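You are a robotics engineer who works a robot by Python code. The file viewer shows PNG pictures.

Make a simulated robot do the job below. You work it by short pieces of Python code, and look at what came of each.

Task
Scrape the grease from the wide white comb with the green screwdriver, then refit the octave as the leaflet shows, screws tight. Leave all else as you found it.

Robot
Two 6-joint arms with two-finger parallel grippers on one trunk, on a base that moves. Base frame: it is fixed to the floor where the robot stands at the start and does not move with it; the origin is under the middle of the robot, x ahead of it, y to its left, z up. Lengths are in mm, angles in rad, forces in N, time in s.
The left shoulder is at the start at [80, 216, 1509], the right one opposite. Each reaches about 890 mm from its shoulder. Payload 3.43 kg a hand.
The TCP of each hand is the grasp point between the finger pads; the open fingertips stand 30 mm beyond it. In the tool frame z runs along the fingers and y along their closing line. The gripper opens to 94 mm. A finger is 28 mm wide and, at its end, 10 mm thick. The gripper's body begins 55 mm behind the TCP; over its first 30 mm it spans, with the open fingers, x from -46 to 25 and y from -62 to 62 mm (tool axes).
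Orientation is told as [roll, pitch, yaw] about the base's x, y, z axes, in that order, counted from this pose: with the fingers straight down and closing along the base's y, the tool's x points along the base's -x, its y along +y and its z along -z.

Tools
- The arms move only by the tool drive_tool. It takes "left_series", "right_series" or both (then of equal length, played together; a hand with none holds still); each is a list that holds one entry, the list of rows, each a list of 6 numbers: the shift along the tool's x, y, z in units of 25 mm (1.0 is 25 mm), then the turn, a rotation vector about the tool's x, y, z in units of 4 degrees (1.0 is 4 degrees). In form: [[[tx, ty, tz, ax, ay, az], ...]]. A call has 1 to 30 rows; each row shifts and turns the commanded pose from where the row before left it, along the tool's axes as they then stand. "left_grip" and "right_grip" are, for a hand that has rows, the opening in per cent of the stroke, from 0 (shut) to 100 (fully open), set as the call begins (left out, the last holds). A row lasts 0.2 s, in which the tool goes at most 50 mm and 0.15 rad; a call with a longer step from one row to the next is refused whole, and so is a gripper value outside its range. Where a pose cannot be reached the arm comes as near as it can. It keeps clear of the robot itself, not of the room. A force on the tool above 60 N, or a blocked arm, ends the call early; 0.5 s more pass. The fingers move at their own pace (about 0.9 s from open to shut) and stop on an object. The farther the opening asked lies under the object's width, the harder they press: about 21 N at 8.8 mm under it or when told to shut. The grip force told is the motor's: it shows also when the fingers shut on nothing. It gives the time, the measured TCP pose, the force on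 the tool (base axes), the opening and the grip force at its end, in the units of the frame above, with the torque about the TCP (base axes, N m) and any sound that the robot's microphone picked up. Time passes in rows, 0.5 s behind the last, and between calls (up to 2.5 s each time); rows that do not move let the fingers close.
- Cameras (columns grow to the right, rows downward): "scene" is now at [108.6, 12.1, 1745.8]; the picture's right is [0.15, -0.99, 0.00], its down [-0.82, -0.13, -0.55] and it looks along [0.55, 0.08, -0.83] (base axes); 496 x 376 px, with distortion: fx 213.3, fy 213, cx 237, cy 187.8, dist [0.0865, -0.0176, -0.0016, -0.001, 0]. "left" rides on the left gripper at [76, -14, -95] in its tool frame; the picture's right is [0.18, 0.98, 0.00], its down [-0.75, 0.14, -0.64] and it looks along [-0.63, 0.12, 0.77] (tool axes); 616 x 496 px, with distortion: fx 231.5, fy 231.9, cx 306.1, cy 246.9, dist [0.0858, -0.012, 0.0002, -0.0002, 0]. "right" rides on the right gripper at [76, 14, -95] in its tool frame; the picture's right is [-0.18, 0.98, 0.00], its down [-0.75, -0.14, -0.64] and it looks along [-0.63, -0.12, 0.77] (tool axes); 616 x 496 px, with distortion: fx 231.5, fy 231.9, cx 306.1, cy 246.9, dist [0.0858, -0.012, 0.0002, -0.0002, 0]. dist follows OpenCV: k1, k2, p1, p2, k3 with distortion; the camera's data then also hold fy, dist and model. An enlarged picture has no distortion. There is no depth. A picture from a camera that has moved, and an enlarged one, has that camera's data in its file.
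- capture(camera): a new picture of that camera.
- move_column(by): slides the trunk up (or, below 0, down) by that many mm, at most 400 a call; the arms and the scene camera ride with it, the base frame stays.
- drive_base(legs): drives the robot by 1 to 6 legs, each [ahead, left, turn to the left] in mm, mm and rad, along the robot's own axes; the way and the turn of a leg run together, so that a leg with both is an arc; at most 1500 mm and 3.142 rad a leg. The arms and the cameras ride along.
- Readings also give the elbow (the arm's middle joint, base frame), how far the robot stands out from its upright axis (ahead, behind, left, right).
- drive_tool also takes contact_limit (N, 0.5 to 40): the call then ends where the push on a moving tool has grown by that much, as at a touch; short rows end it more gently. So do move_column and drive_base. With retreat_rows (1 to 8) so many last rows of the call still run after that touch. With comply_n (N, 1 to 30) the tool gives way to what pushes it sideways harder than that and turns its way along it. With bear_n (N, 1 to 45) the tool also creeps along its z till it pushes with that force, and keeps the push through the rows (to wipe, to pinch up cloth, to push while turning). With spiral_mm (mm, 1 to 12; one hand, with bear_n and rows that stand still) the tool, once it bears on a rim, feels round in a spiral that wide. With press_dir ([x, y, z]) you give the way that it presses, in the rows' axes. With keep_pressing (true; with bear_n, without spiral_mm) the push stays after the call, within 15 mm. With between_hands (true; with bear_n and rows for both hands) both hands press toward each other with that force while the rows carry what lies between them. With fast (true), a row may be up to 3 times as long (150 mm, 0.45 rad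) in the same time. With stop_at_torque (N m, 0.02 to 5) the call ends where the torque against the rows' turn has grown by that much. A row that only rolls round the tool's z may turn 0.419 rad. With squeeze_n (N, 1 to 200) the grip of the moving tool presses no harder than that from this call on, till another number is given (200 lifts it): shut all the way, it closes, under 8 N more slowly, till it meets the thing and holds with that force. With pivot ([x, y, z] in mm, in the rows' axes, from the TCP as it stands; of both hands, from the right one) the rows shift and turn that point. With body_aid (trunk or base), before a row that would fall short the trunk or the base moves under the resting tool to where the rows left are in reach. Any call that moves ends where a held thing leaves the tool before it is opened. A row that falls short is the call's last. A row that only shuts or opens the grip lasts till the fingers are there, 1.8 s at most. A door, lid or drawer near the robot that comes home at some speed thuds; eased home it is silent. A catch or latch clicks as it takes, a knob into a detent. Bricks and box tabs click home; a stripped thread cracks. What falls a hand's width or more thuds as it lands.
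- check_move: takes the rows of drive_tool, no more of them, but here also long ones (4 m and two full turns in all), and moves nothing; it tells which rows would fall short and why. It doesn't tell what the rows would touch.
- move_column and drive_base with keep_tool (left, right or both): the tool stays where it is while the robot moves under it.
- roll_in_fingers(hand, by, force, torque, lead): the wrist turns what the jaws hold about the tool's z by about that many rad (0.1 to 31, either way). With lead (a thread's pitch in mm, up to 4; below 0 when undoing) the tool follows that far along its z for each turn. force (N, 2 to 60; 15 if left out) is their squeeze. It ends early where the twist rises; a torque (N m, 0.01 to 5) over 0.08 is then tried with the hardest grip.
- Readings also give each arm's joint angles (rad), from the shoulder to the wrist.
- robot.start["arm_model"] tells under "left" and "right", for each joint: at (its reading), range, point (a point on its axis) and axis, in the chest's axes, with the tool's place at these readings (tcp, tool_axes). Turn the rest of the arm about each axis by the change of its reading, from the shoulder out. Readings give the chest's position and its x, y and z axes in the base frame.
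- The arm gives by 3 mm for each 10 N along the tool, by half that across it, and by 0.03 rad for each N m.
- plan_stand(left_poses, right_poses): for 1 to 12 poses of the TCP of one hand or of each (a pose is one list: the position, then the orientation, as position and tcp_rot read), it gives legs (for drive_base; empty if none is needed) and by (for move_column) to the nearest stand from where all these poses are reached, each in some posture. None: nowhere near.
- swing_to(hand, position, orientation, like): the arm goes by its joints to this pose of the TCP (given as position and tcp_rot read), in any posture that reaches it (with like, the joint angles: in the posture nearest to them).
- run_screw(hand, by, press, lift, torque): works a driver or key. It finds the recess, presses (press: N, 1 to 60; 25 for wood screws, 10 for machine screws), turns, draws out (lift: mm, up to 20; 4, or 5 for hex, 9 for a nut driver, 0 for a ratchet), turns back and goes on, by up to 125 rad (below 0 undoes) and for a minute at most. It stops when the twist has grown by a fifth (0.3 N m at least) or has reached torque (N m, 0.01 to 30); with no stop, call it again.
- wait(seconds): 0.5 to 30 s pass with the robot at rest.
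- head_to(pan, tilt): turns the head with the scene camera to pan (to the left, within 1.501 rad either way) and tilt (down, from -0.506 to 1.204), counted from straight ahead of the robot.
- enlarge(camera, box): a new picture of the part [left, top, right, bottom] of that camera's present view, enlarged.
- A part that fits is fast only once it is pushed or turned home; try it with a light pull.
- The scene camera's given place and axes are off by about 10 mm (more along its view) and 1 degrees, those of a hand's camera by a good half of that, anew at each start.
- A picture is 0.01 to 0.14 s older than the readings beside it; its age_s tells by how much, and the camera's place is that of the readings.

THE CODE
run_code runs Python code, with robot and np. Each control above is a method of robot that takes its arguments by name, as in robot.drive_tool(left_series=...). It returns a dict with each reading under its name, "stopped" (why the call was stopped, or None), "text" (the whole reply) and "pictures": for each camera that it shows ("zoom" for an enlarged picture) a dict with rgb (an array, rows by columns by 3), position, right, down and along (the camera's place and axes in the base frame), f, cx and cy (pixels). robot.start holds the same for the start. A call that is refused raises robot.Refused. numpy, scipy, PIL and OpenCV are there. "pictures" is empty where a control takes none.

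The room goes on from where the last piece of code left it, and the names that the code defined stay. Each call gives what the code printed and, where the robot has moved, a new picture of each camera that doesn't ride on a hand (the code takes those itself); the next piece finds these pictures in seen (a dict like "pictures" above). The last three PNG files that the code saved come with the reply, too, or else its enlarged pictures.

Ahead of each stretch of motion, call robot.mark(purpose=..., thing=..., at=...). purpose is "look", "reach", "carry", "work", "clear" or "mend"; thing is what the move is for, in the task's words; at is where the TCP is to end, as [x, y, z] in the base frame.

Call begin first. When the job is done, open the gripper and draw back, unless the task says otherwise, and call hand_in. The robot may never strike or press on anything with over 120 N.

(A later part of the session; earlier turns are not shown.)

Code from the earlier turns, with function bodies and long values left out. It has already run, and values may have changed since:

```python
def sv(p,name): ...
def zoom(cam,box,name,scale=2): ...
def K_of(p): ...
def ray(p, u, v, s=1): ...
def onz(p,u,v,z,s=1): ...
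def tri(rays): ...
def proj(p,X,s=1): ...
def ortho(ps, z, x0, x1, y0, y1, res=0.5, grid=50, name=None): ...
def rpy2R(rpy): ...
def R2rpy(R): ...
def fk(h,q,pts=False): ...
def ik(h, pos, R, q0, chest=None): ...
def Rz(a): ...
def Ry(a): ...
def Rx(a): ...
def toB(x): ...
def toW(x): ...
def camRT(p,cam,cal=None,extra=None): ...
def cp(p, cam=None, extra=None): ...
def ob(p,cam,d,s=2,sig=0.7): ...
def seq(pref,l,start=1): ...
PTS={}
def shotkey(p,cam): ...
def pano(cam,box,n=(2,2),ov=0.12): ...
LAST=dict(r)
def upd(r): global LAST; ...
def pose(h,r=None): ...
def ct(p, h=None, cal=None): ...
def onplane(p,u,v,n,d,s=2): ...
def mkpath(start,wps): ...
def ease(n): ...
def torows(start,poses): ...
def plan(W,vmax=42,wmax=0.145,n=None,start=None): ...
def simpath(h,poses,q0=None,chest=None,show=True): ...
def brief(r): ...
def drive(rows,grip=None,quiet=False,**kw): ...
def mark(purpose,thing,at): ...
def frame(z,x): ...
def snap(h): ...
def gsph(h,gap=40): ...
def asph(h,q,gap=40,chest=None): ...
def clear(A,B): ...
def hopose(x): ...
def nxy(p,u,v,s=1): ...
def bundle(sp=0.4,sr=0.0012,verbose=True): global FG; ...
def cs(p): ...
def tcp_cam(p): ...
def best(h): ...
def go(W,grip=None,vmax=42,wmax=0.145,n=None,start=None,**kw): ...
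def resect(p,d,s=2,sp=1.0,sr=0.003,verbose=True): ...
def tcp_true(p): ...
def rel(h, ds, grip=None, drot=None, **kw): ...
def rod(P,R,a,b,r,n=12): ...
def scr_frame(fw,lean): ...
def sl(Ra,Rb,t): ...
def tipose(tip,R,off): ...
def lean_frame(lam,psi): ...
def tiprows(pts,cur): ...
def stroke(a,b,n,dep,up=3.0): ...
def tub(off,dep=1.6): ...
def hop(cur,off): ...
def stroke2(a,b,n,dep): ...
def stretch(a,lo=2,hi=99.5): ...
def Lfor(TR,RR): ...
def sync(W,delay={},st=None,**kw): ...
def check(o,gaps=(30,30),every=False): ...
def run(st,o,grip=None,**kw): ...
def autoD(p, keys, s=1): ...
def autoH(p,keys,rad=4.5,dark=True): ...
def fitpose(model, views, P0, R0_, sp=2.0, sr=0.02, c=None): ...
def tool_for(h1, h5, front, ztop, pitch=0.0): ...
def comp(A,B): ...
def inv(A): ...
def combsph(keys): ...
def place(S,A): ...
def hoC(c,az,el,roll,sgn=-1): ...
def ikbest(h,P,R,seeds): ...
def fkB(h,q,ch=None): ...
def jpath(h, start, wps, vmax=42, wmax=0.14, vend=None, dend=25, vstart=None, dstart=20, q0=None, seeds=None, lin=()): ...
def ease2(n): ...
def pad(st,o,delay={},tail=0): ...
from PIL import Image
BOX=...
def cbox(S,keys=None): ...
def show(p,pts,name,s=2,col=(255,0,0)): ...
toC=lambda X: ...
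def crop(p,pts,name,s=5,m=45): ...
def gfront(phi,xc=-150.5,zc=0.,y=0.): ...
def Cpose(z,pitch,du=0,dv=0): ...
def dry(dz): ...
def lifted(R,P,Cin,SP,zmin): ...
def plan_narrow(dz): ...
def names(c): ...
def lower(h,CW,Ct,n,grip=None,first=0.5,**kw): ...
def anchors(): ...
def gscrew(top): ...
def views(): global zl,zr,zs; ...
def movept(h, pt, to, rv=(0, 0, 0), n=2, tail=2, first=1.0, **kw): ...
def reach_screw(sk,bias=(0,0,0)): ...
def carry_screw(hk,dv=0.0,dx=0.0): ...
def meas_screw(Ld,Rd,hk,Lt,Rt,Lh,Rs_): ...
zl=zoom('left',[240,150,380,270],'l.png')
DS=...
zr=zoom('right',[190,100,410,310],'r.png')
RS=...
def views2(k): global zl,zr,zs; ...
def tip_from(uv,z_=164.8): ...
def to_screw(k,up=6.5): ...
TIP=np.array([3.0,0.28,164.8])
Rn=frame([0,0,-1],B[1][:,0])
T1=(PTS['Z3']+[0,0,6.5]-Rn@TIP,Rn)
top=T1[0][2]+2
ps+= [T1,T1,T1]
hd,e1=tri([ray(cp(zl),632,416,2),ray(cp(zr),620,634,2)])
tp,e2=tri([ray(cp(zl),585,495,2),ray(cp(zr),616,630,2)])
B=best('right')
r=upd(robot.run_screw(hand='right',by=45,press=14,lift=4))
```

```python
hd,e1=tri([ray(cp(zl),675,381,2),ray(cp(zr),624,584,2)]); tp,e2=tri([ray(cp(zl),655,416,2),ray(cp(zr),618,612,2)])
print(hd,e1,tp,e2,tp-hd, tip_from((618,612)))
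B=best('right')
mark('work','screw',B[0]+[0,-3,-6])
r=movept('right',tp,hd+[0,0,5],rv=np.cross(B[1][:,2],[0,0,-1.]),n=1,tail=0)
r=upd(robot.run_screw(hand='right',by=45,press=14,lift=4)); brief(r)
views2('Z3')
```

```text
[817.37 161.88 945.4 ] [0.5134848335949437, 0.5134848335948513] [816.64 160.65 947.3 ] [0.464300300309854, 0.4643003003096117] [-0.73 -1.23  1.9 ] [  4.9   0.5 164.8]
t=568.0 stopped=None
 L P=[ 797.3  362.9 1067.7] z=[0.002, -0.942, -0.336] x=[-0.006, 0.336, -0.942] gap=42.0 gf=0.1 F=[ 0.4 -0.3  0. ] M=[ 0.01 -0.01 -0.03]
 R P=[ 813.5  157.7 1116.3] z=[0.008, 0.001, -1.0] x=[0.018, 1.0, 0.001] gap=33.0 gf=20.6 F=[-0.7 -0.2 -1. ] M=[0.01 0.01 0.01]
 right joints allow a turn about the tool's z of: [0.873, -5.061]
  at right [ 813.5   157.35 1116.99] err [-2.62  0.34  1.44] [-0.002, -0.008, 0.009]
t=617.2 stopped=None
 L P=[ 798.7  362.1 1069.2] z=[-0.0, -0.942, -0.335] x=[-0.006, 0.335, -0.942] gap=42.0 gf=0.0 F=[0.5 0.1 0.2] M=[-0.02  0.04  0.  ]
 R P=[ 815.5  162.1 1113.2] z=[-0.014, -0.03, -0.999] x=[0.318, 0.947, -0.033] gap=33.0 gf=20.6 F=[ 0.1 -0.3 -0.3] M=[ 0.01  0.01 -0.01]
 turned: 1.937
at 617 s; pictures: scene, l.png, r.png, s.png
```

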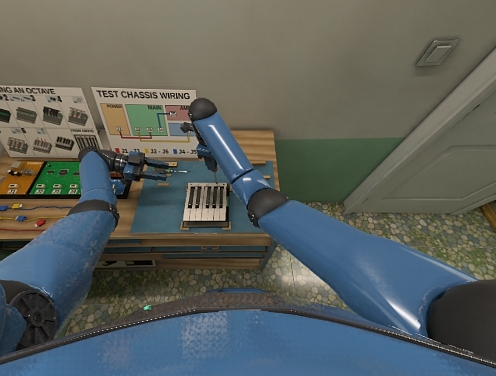

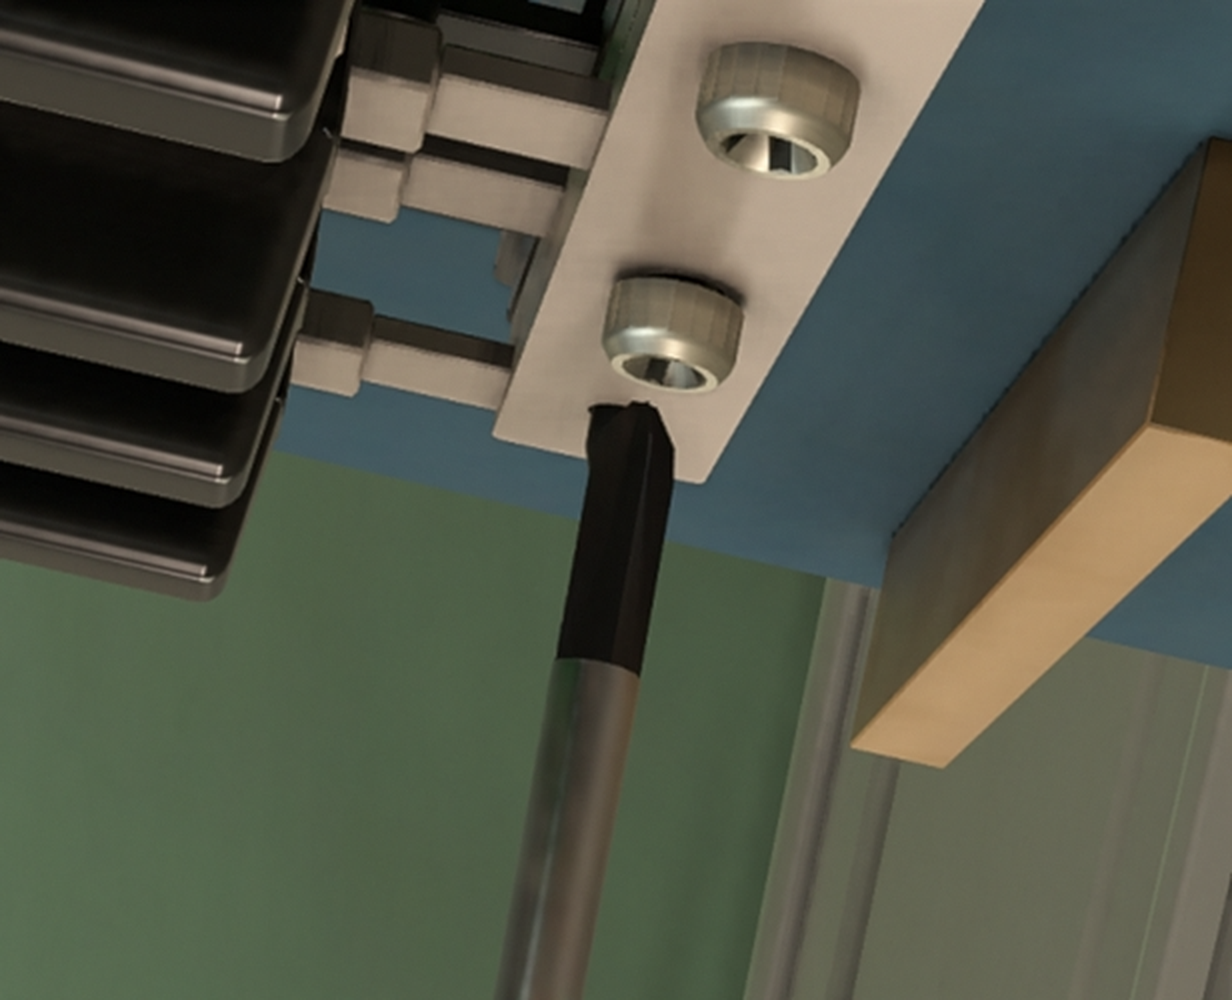

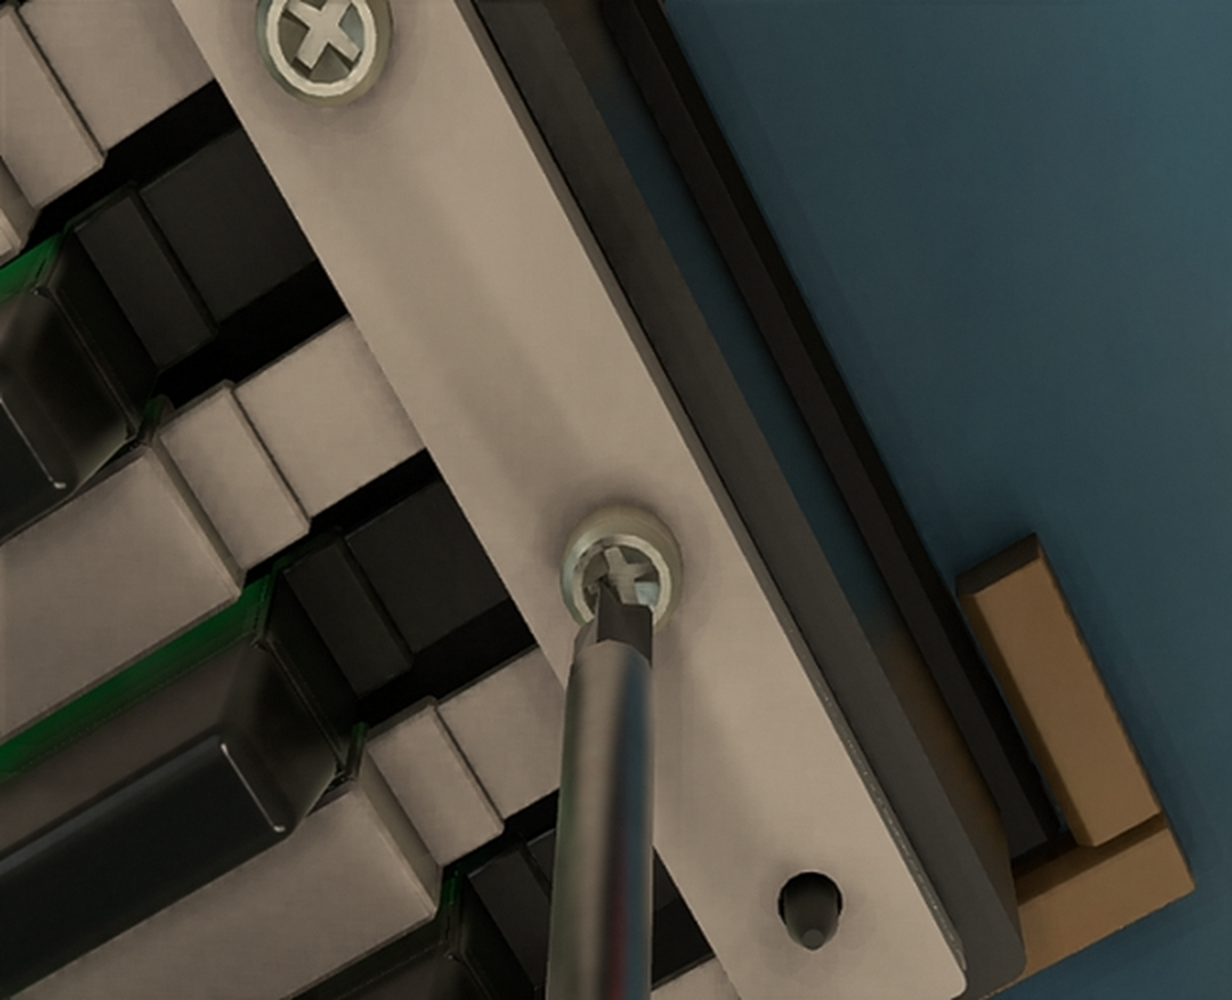

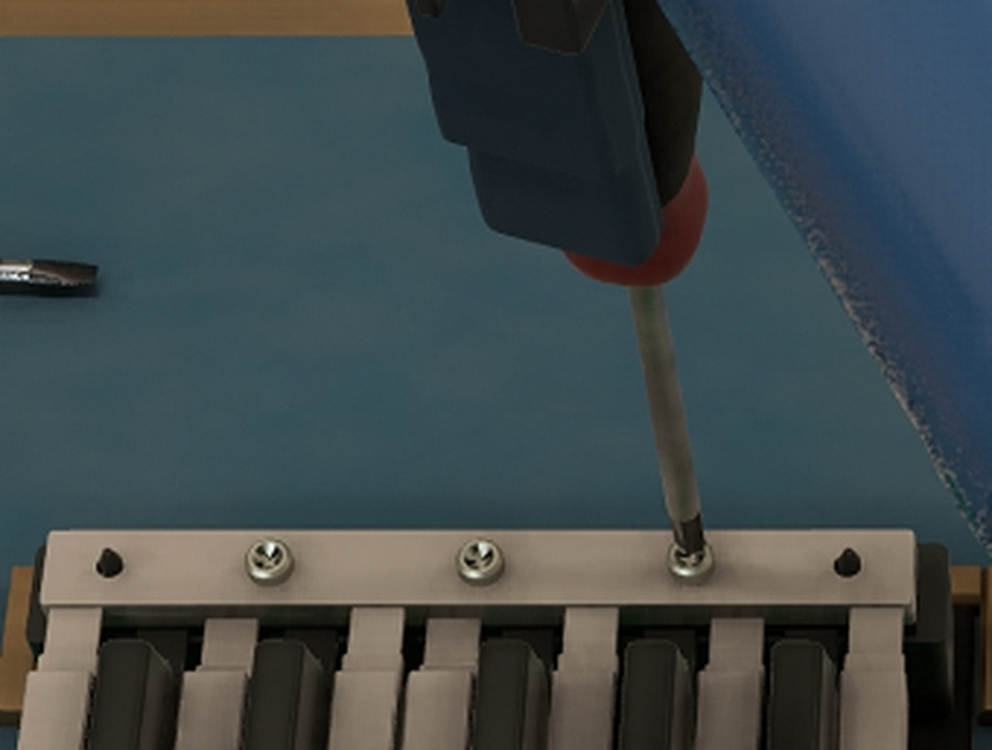

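```python
hd,e1=tri([ray(cp(zl),662,373,2),ray(cp(zr),621,582,2)]); tp,e2=tri([ray(cp(zl),640,403,2),ray(cp(zr),616,610,2)])
print(hd,e1,tp,e2,tp-hd, tip_from((616,610)))
B=best('right'); print(B[0], pose('right')[0])
mark('work','screw',B[0]+[0,-3,-6])
r=movept('right',tp,hd+[0.5,0,4.5],rv=np.cross(B[1][:,2],[0,0,-1.]),n=1,tail=0)
views2('Z3')
```

```text
[816.9  163.   945.19] [0.27384778294675577, 0.2738477829468082] [815.91 161.94 946.88] [0.26618980568598655, 0.26618980568581974] [-0.99 -1.05  1.69] [  5.06   0.38 164.8 ]
[ 816.13  162.39 1112.52] [ 815.53  162.05 1113.2 ]
t=617.7 stopped=None
 L P=[ 798.4  361.8 1069.5] z=[-0.001, -0.942, -0.335] x=[-0.006, 0.335, -0.942] gap=42.0 gf=0.0 F=[-0.1  0.1 -0.5] M=[-0.01 -0.02 -0.02]
 R P=[ 815.   158.4 1114.3] z=[-0.005, -0.005, -1.0] x=[0.317, 0.949, -0.006] gap=33.0 gf=21.3 F=[ 0.1 -0.  -0.9] M=[-0.   -0.01  0.01]
 right joints allow a turn about the tool's z of: [0.524, -5.411]
  at right [ 814.49  157.93 1113.71] err [-0.94 -0.45 -1.54] [-0.004, 0.005, 0.002]
at 618 s; pictures: scene, l.png, r.png, s.png
```

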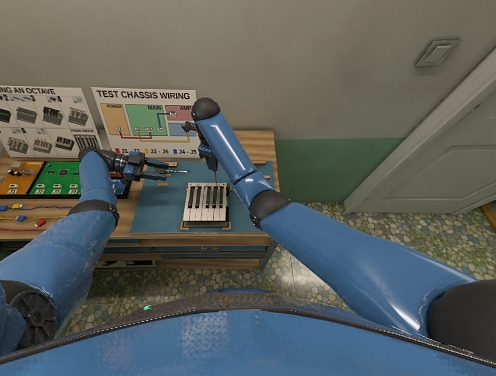

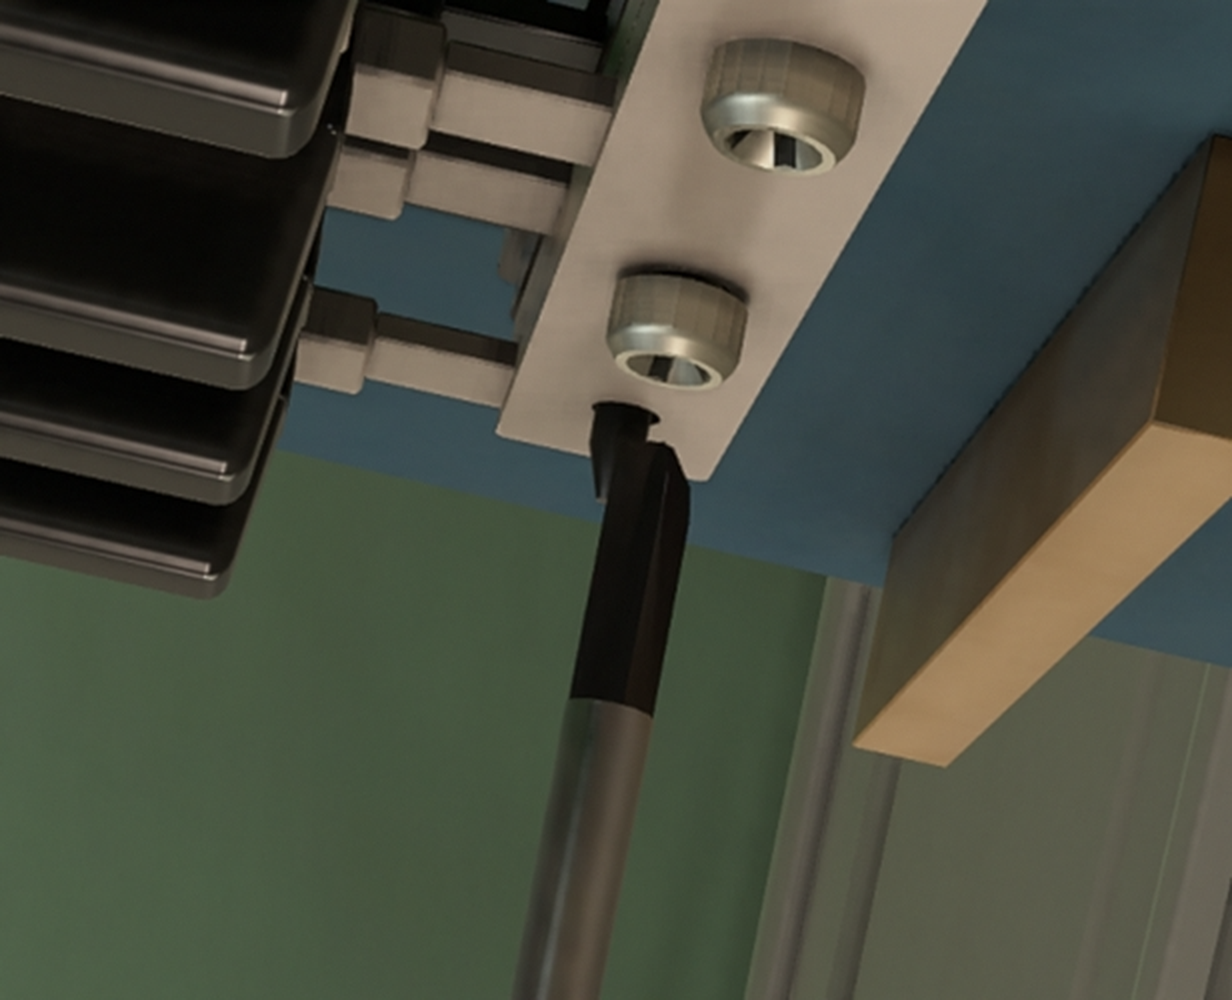

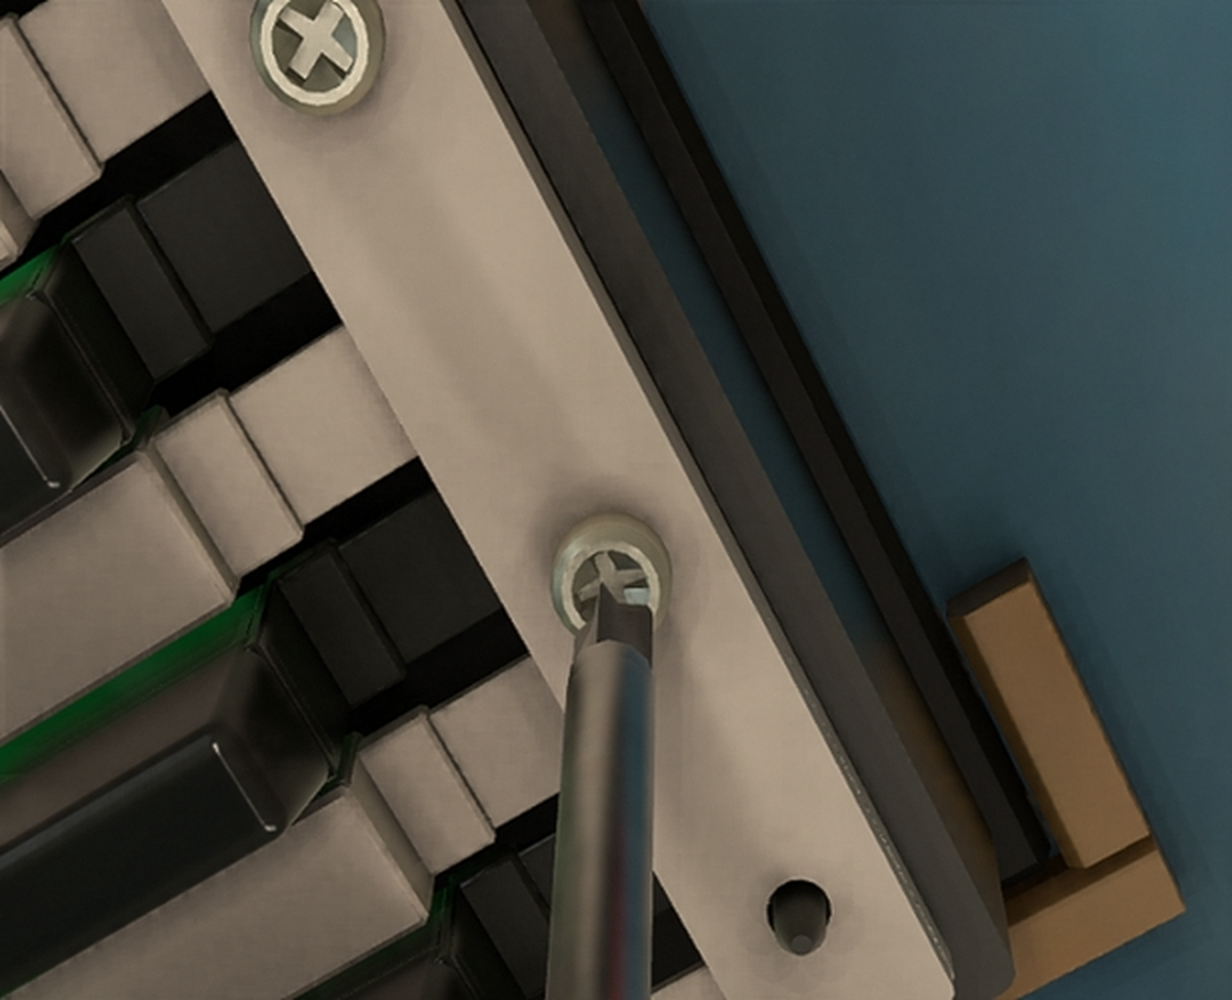

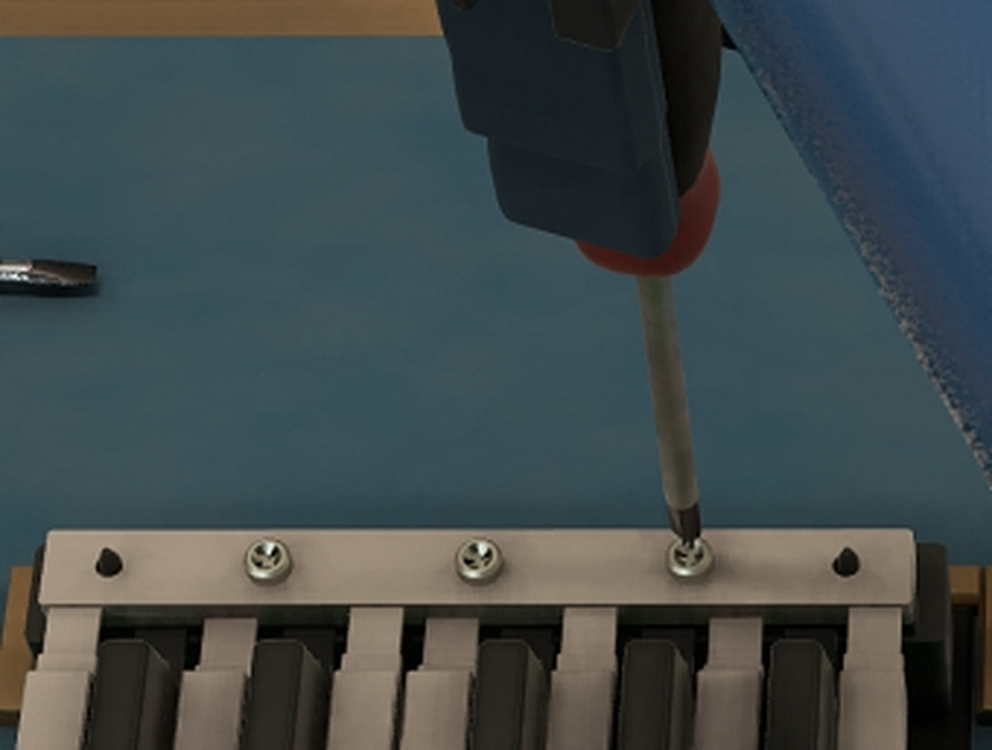

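```python
hd,e1=tri([ray(cp(zl),667,370,2),ray(cp(zr),610,590,2)]); tp,e2=tri([ray(cp(zl),651,444,2),ray(cp(zr),616,610,2)])
print(tp-hd)
assert np.linalg.norm((tp-hd)[:2])<2
r=upd(robot.run_screw(hand='right',by=45,press=14,lift=4)); brief(r)
views2('Z3')
```

```text
[ 0.14 -0.41  4.17]
t=671.4 stopped=None
 L P=[ 797.5  362.8 1068.9] z=[-0.001, -0.942, -0.335] x=[-0.006, 0.335, -0.942] gap=42.0 gf=0.0 F=[ 0.4 -0.1  0.5] M=[-0.02 -0.02  0.01]
 R P=[ 816.   162.7 1110.3] z=[-0.014, -0.034, -0.999] x=[0.223, 0.974, -0.036] gap=33.0 gf=20.8 F=[ 0.9 -0.9 -0.5] M=[-0.01 -0.01 -0.03]
 turned: 2.95
at 671 s; pictures: scene, l.png, r.png, s.png
```

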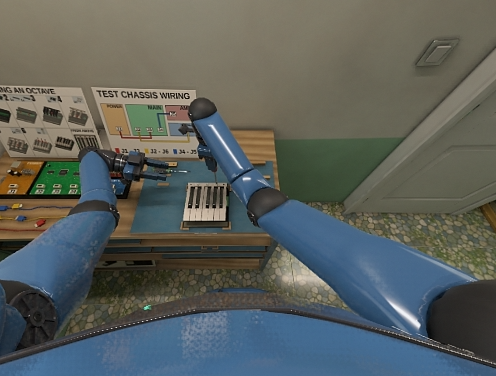

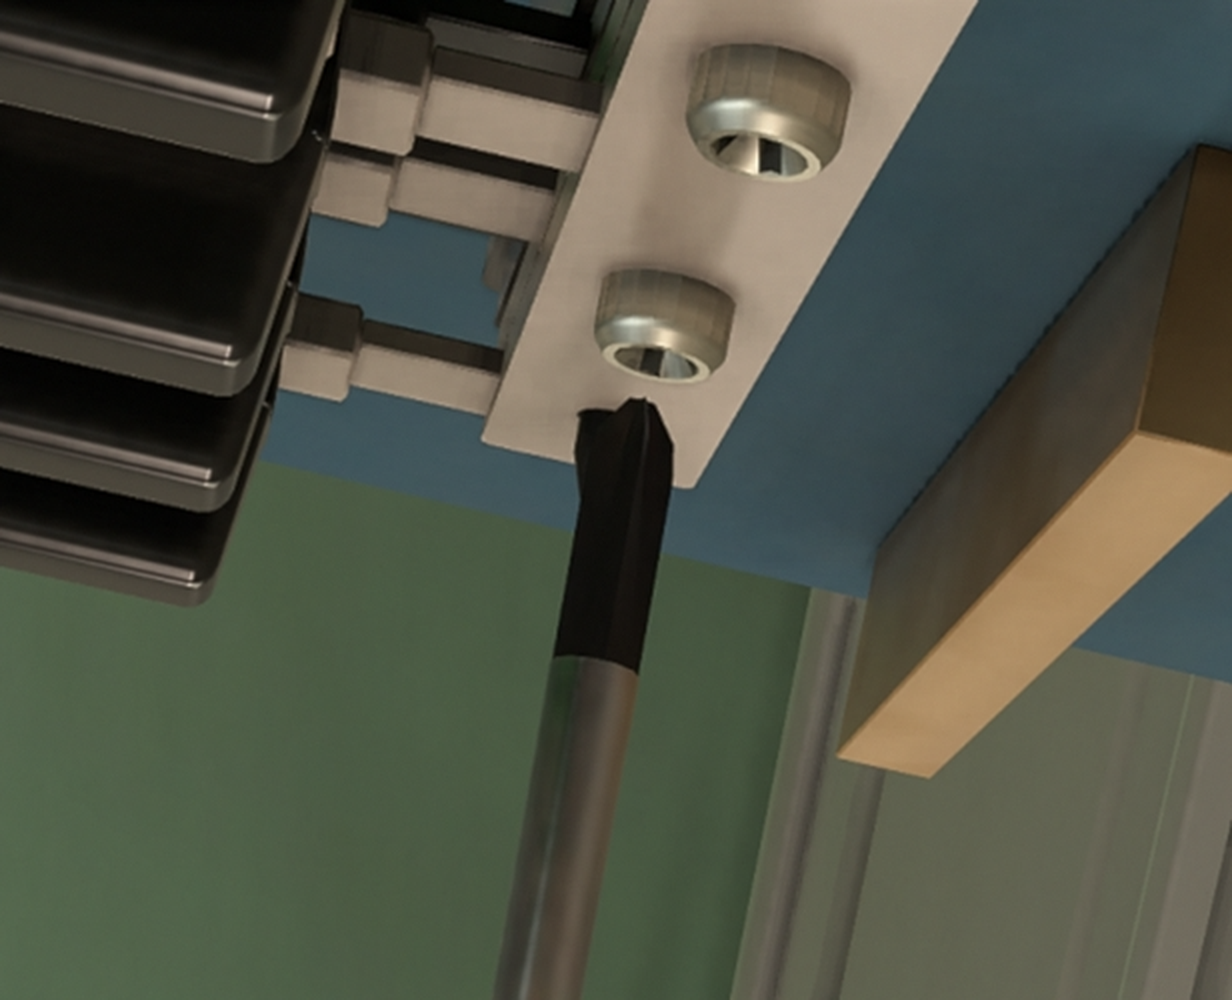

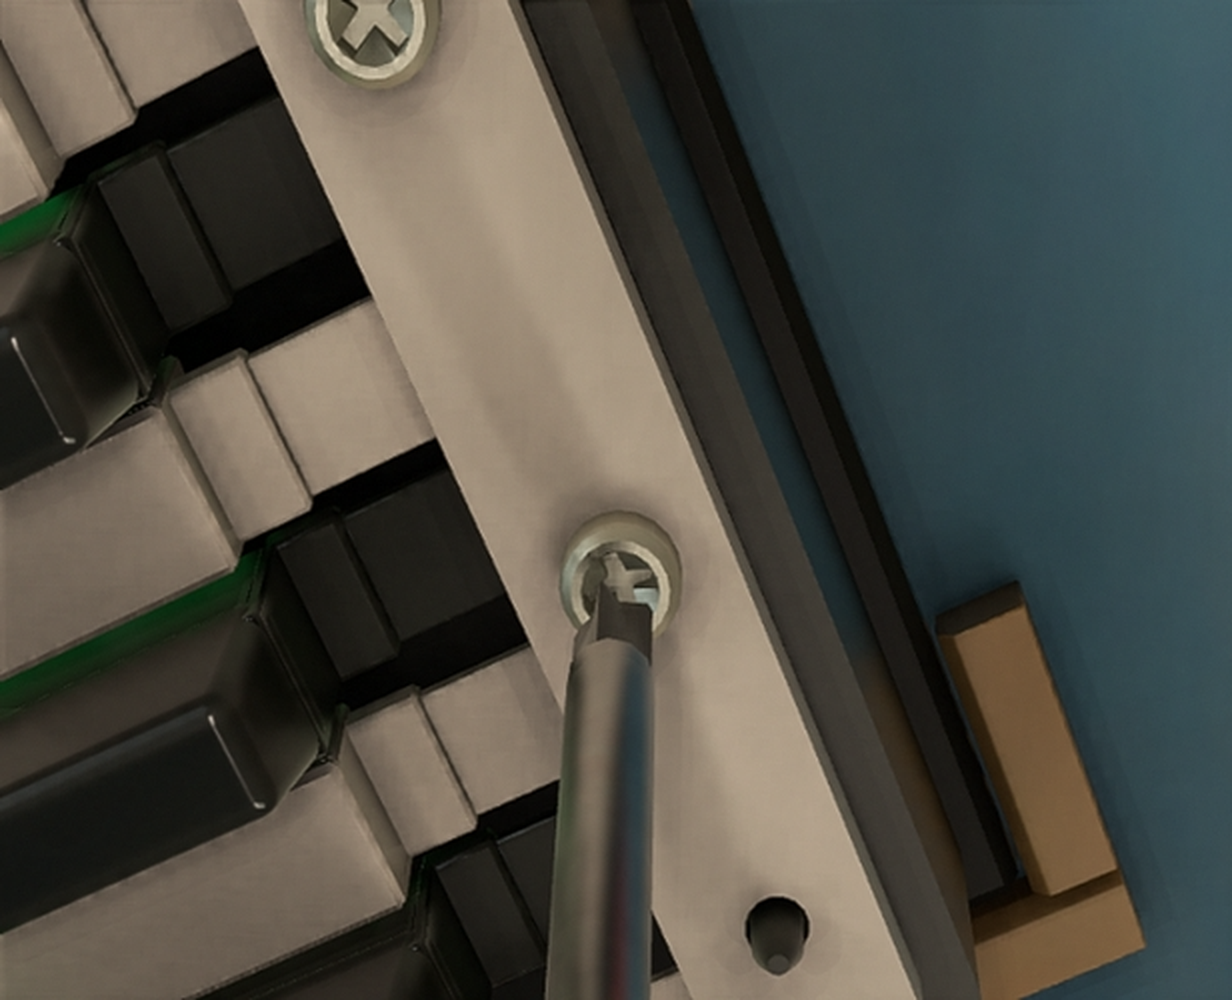

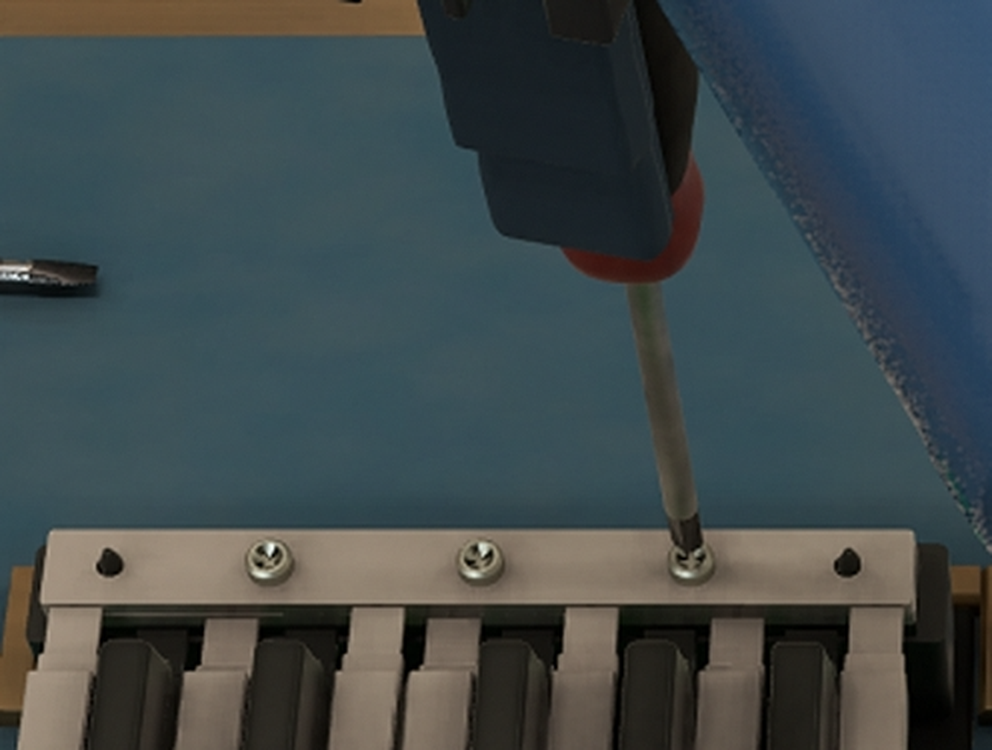

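```python
print(r['text'][-300:])
r=upd(robot.run_screw(hand='right',by=45,press=14,lift=4)); brief(r)
views2('Z3')
```

```text
trunk travel left (down, up): [-840.0, 0.0]
robot x, y, heading: [216.6, 117.4, 0.223]
stands out: [634.0, 390.0, 543.0, 366.0]
chest position: [219.0, 118.8, 1507.6]
chest axes: [[0.9749, 0.2225, -0.0005], [-0.2225, 0.9749, -0.0002], [0.0005, 0.0003, 1.0]]
head pan, tilt: [0.0, 1.051]
turned: 2.95
t=680.1 stopped=the twist has grown
 L P=[ 797.7  362.8 1069.2] z=[-0.001, -0.942, -0.335] x=[-0.006, 0.335, -0.942] gap=42.0 gf=0.1 F=[ 0.8 -0.1 -0.6] M=[ 0.02 -0.02  0.  ]
 R P=[ 818.5  161.9 1105.3] z=[0.02, -0.011, -1.0] x=[-0.974, 0.225, -0.022] gap=33.0 gf=20.6 F=[-0.8 -0.8  1.4] M=[0.05 0.18 0.02]
 turned: 1.501 / stopped: the twist has grown
at 680 s; pictures: scene, l.png, r.png, s.png
```

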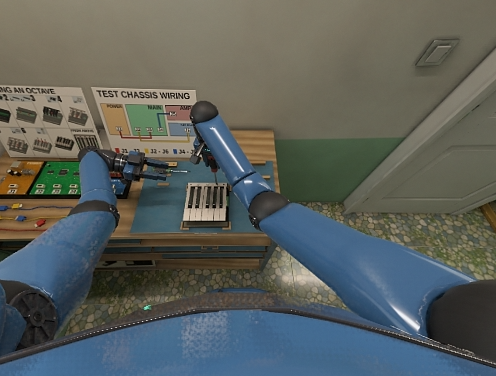

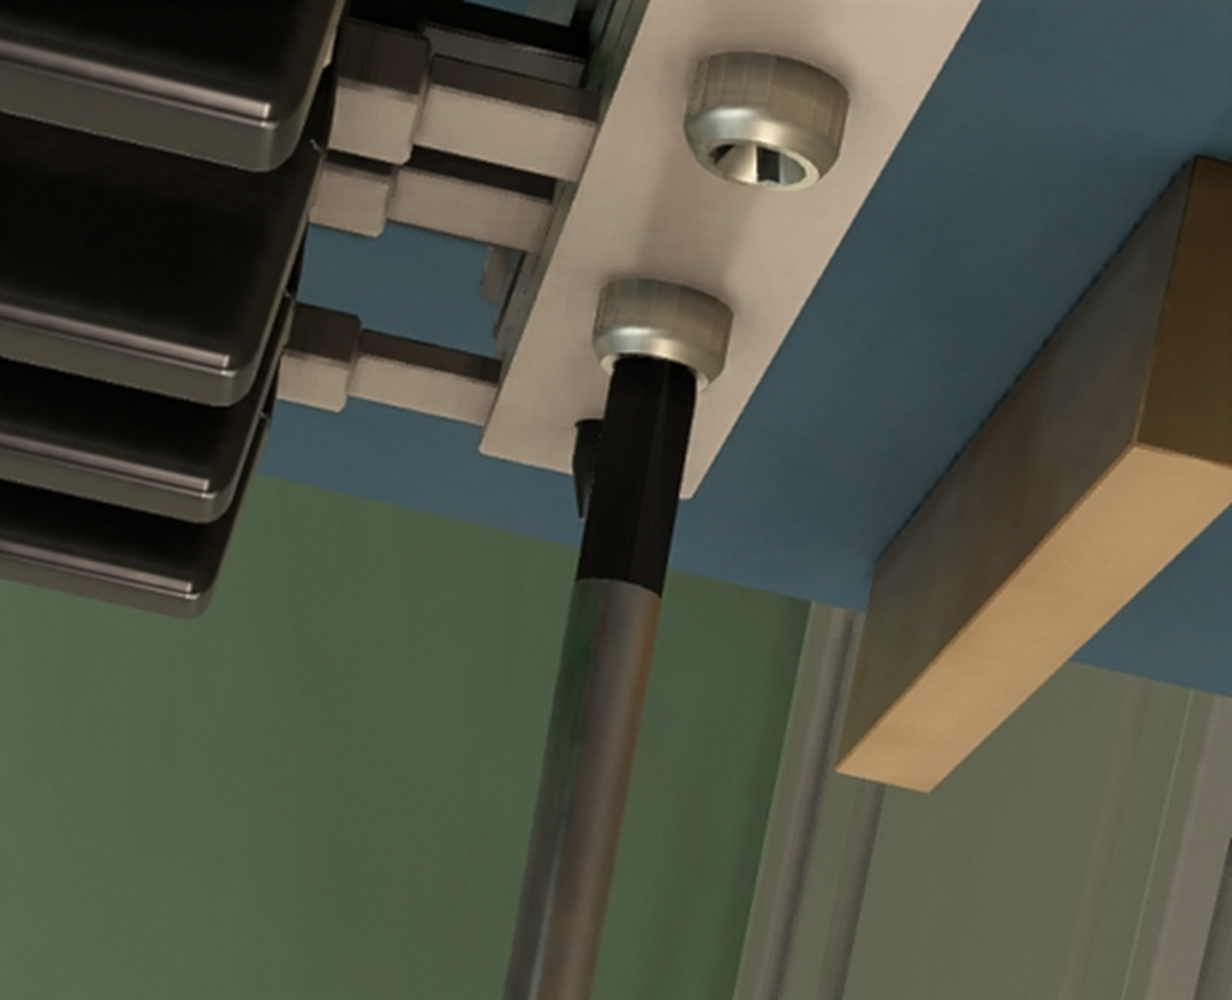

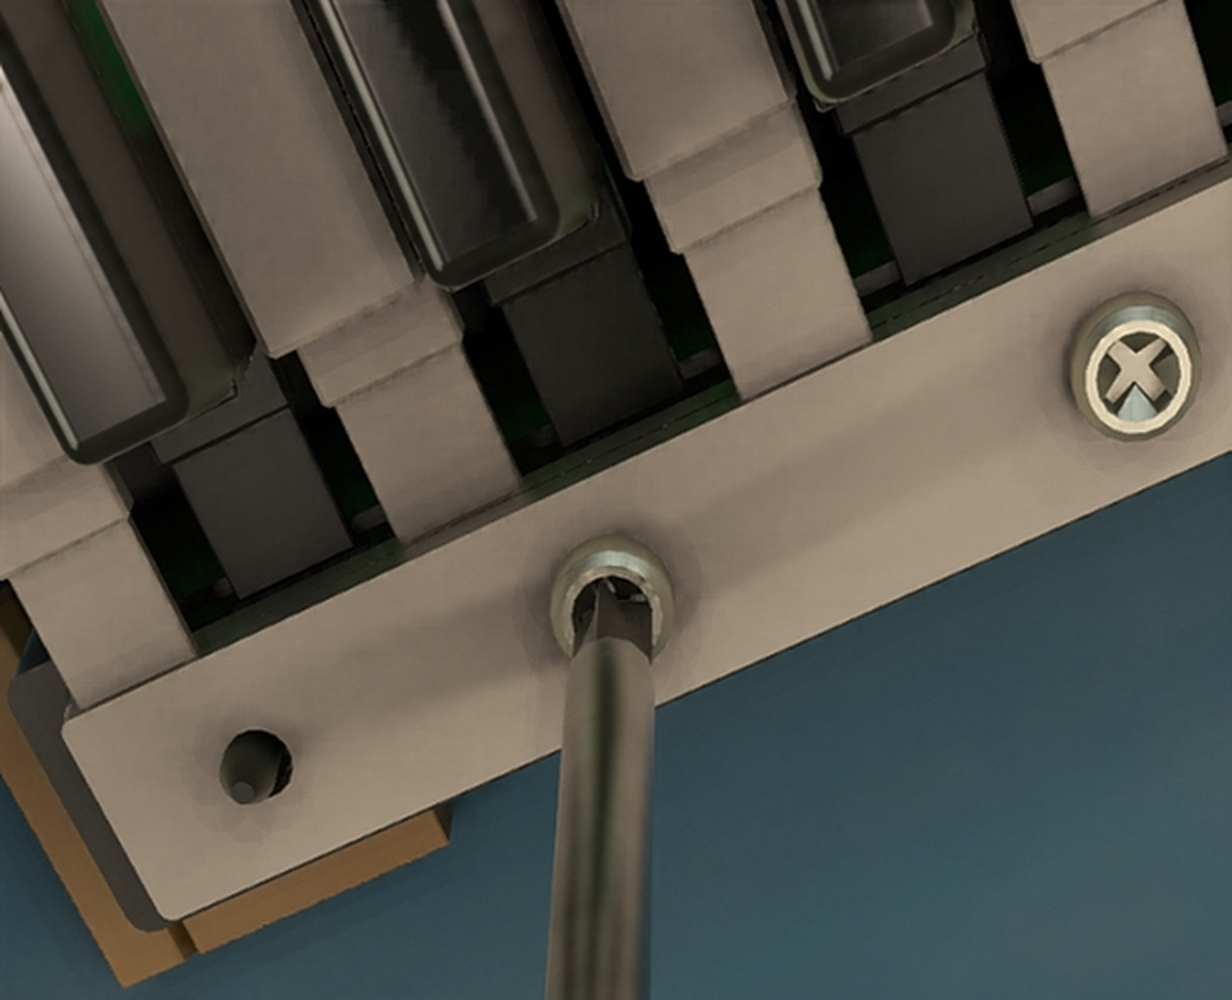

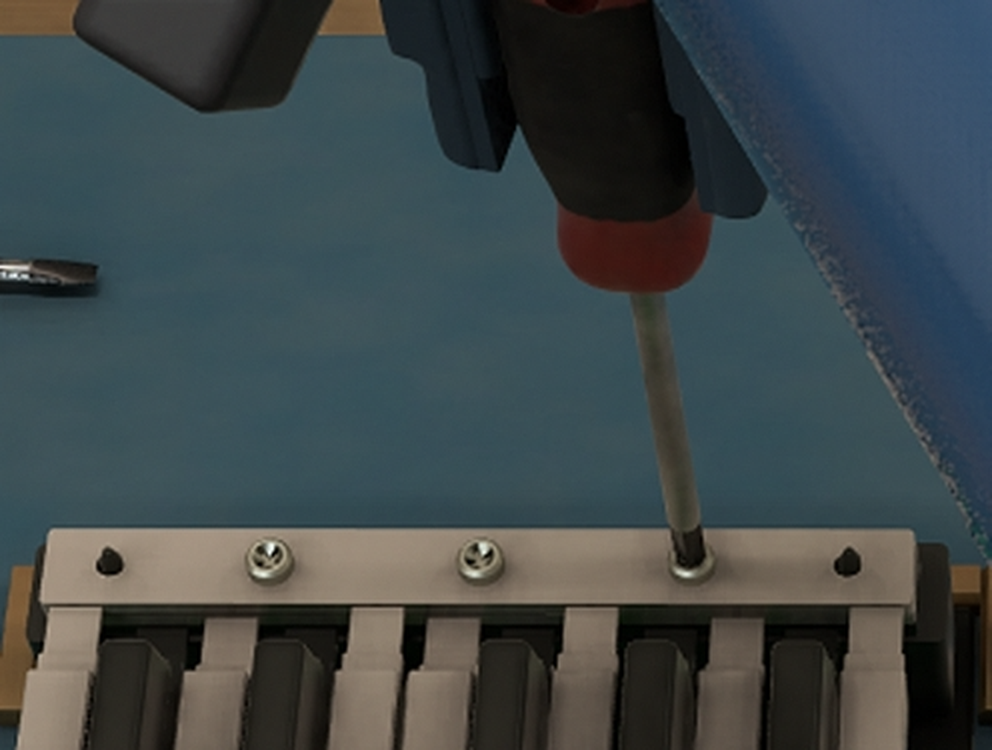

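```python
for k in ['HOR','HOL','Rpre','PICK']:
    v=globals()[k]; print(k, v[0], np.round(v[1][:,2],3), np.round(v[1][:,0],3))
print(DS); print(RS)
print(LAST['left_joint angles'],LAST['right_joint angles'])
print(BOX)
print(tip_from((616,606),164.3))
p=robot.capture(camera='left')['pictures']['left']; Image.fromarray(p['rgb']).resize((1232,992)).save('l.png')
p=robot.capture(camera='right')['pictures']['right']; Image.fromarray(p['rgb']).resize((1232,992)).save('r.png')
zs=zoom('scene',[120,130,290,250],'s.png')
```

```text
HOR [ 839.43  198.24 1132.85] [-0.    0.33 -0.94] [-0.   -0.94 -0.33]
HOL [ 839.71  233.31 1093.02] [-0.   -0.94 -0.34] [-0.01  0.34 -0.94]
Rpre [ 838.    146.98 1119.84] [ 0.    0.34 -0.94] [ 0.   -0.94 -0.34]
PICK [862.63 246.15 923.94] [ 0.01 -0.06 -1.  ] [ 0.01  1.   -0.06]
[[-72.   0.  19.  17.]
 [-55.   0.  19.  17.]
 [-38.   0.  19.  17.]
 [-20.   0.  19.  15.]
 [  0.   0.  19.  14.]
 [ 20.   0.  19.   5.]
 [ 35.   0.  19.   4.]
 [ 50.   0.  19.   4.]
 [ 65.   0.  19.   4.]
 [ 80.   0.  19.   4.]
 [ 95.   0.  19.   4.]
 [110.   0.  19.   4.]
 [115.   0.  19.   3.]]
[[  0.   0. -20.  17.]
 [  0.   0.   0.  17.]
 [  0.   0.  20.  16.]
 [  0.   0.  40.  14.]
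 [  0.   0.  55.  14.]
 [  0.   0.  75.   4.]
 [  0.   0.  95.   4.]
 [  0.   0. 115.   4.]
 [  0.   0. 135.   4.]
 [  0.   0. 155.   4.]
 [  0.   0. 165.   3.]]
[0.515, 0.649, 0.0, 0.71, 1.091, -1.967, -1.967] [-0.56, 0.73, 0.0, 1.11, -0.019, -1.827, 0.785]
{'chassis': ([635, 108, 890], [828, 296, 930]), 'bk': ([703, 132, 890], [794, 269, 958]), 'posts': ([668, 120, 890], [682, 282, 944]), 'pins': ([812, 128, 890], [820, 275, 946]), 'red': ([846, 156, 890], [884, 262, 930]), 'green': ([898, 380, 890], [927, 470, 920]), 'mat': ([600, -100, 880], [980, 500, 892]), 'spine': ([806, 118, 890], [826, 285, 940]), 'white': ([650, 118, 890], [800, 285, 944]), 'block': ([938, 358, 890], [960, 458, 904]), 'leaf': ([998, 200, 890], [1200, 700, 1300]), 'scr': ([810, 155, 930], [822, 248, 948])}
[  5.48   0.47 164.3 ]
at 680 s; pictures: l.png, r.png, s.png
```

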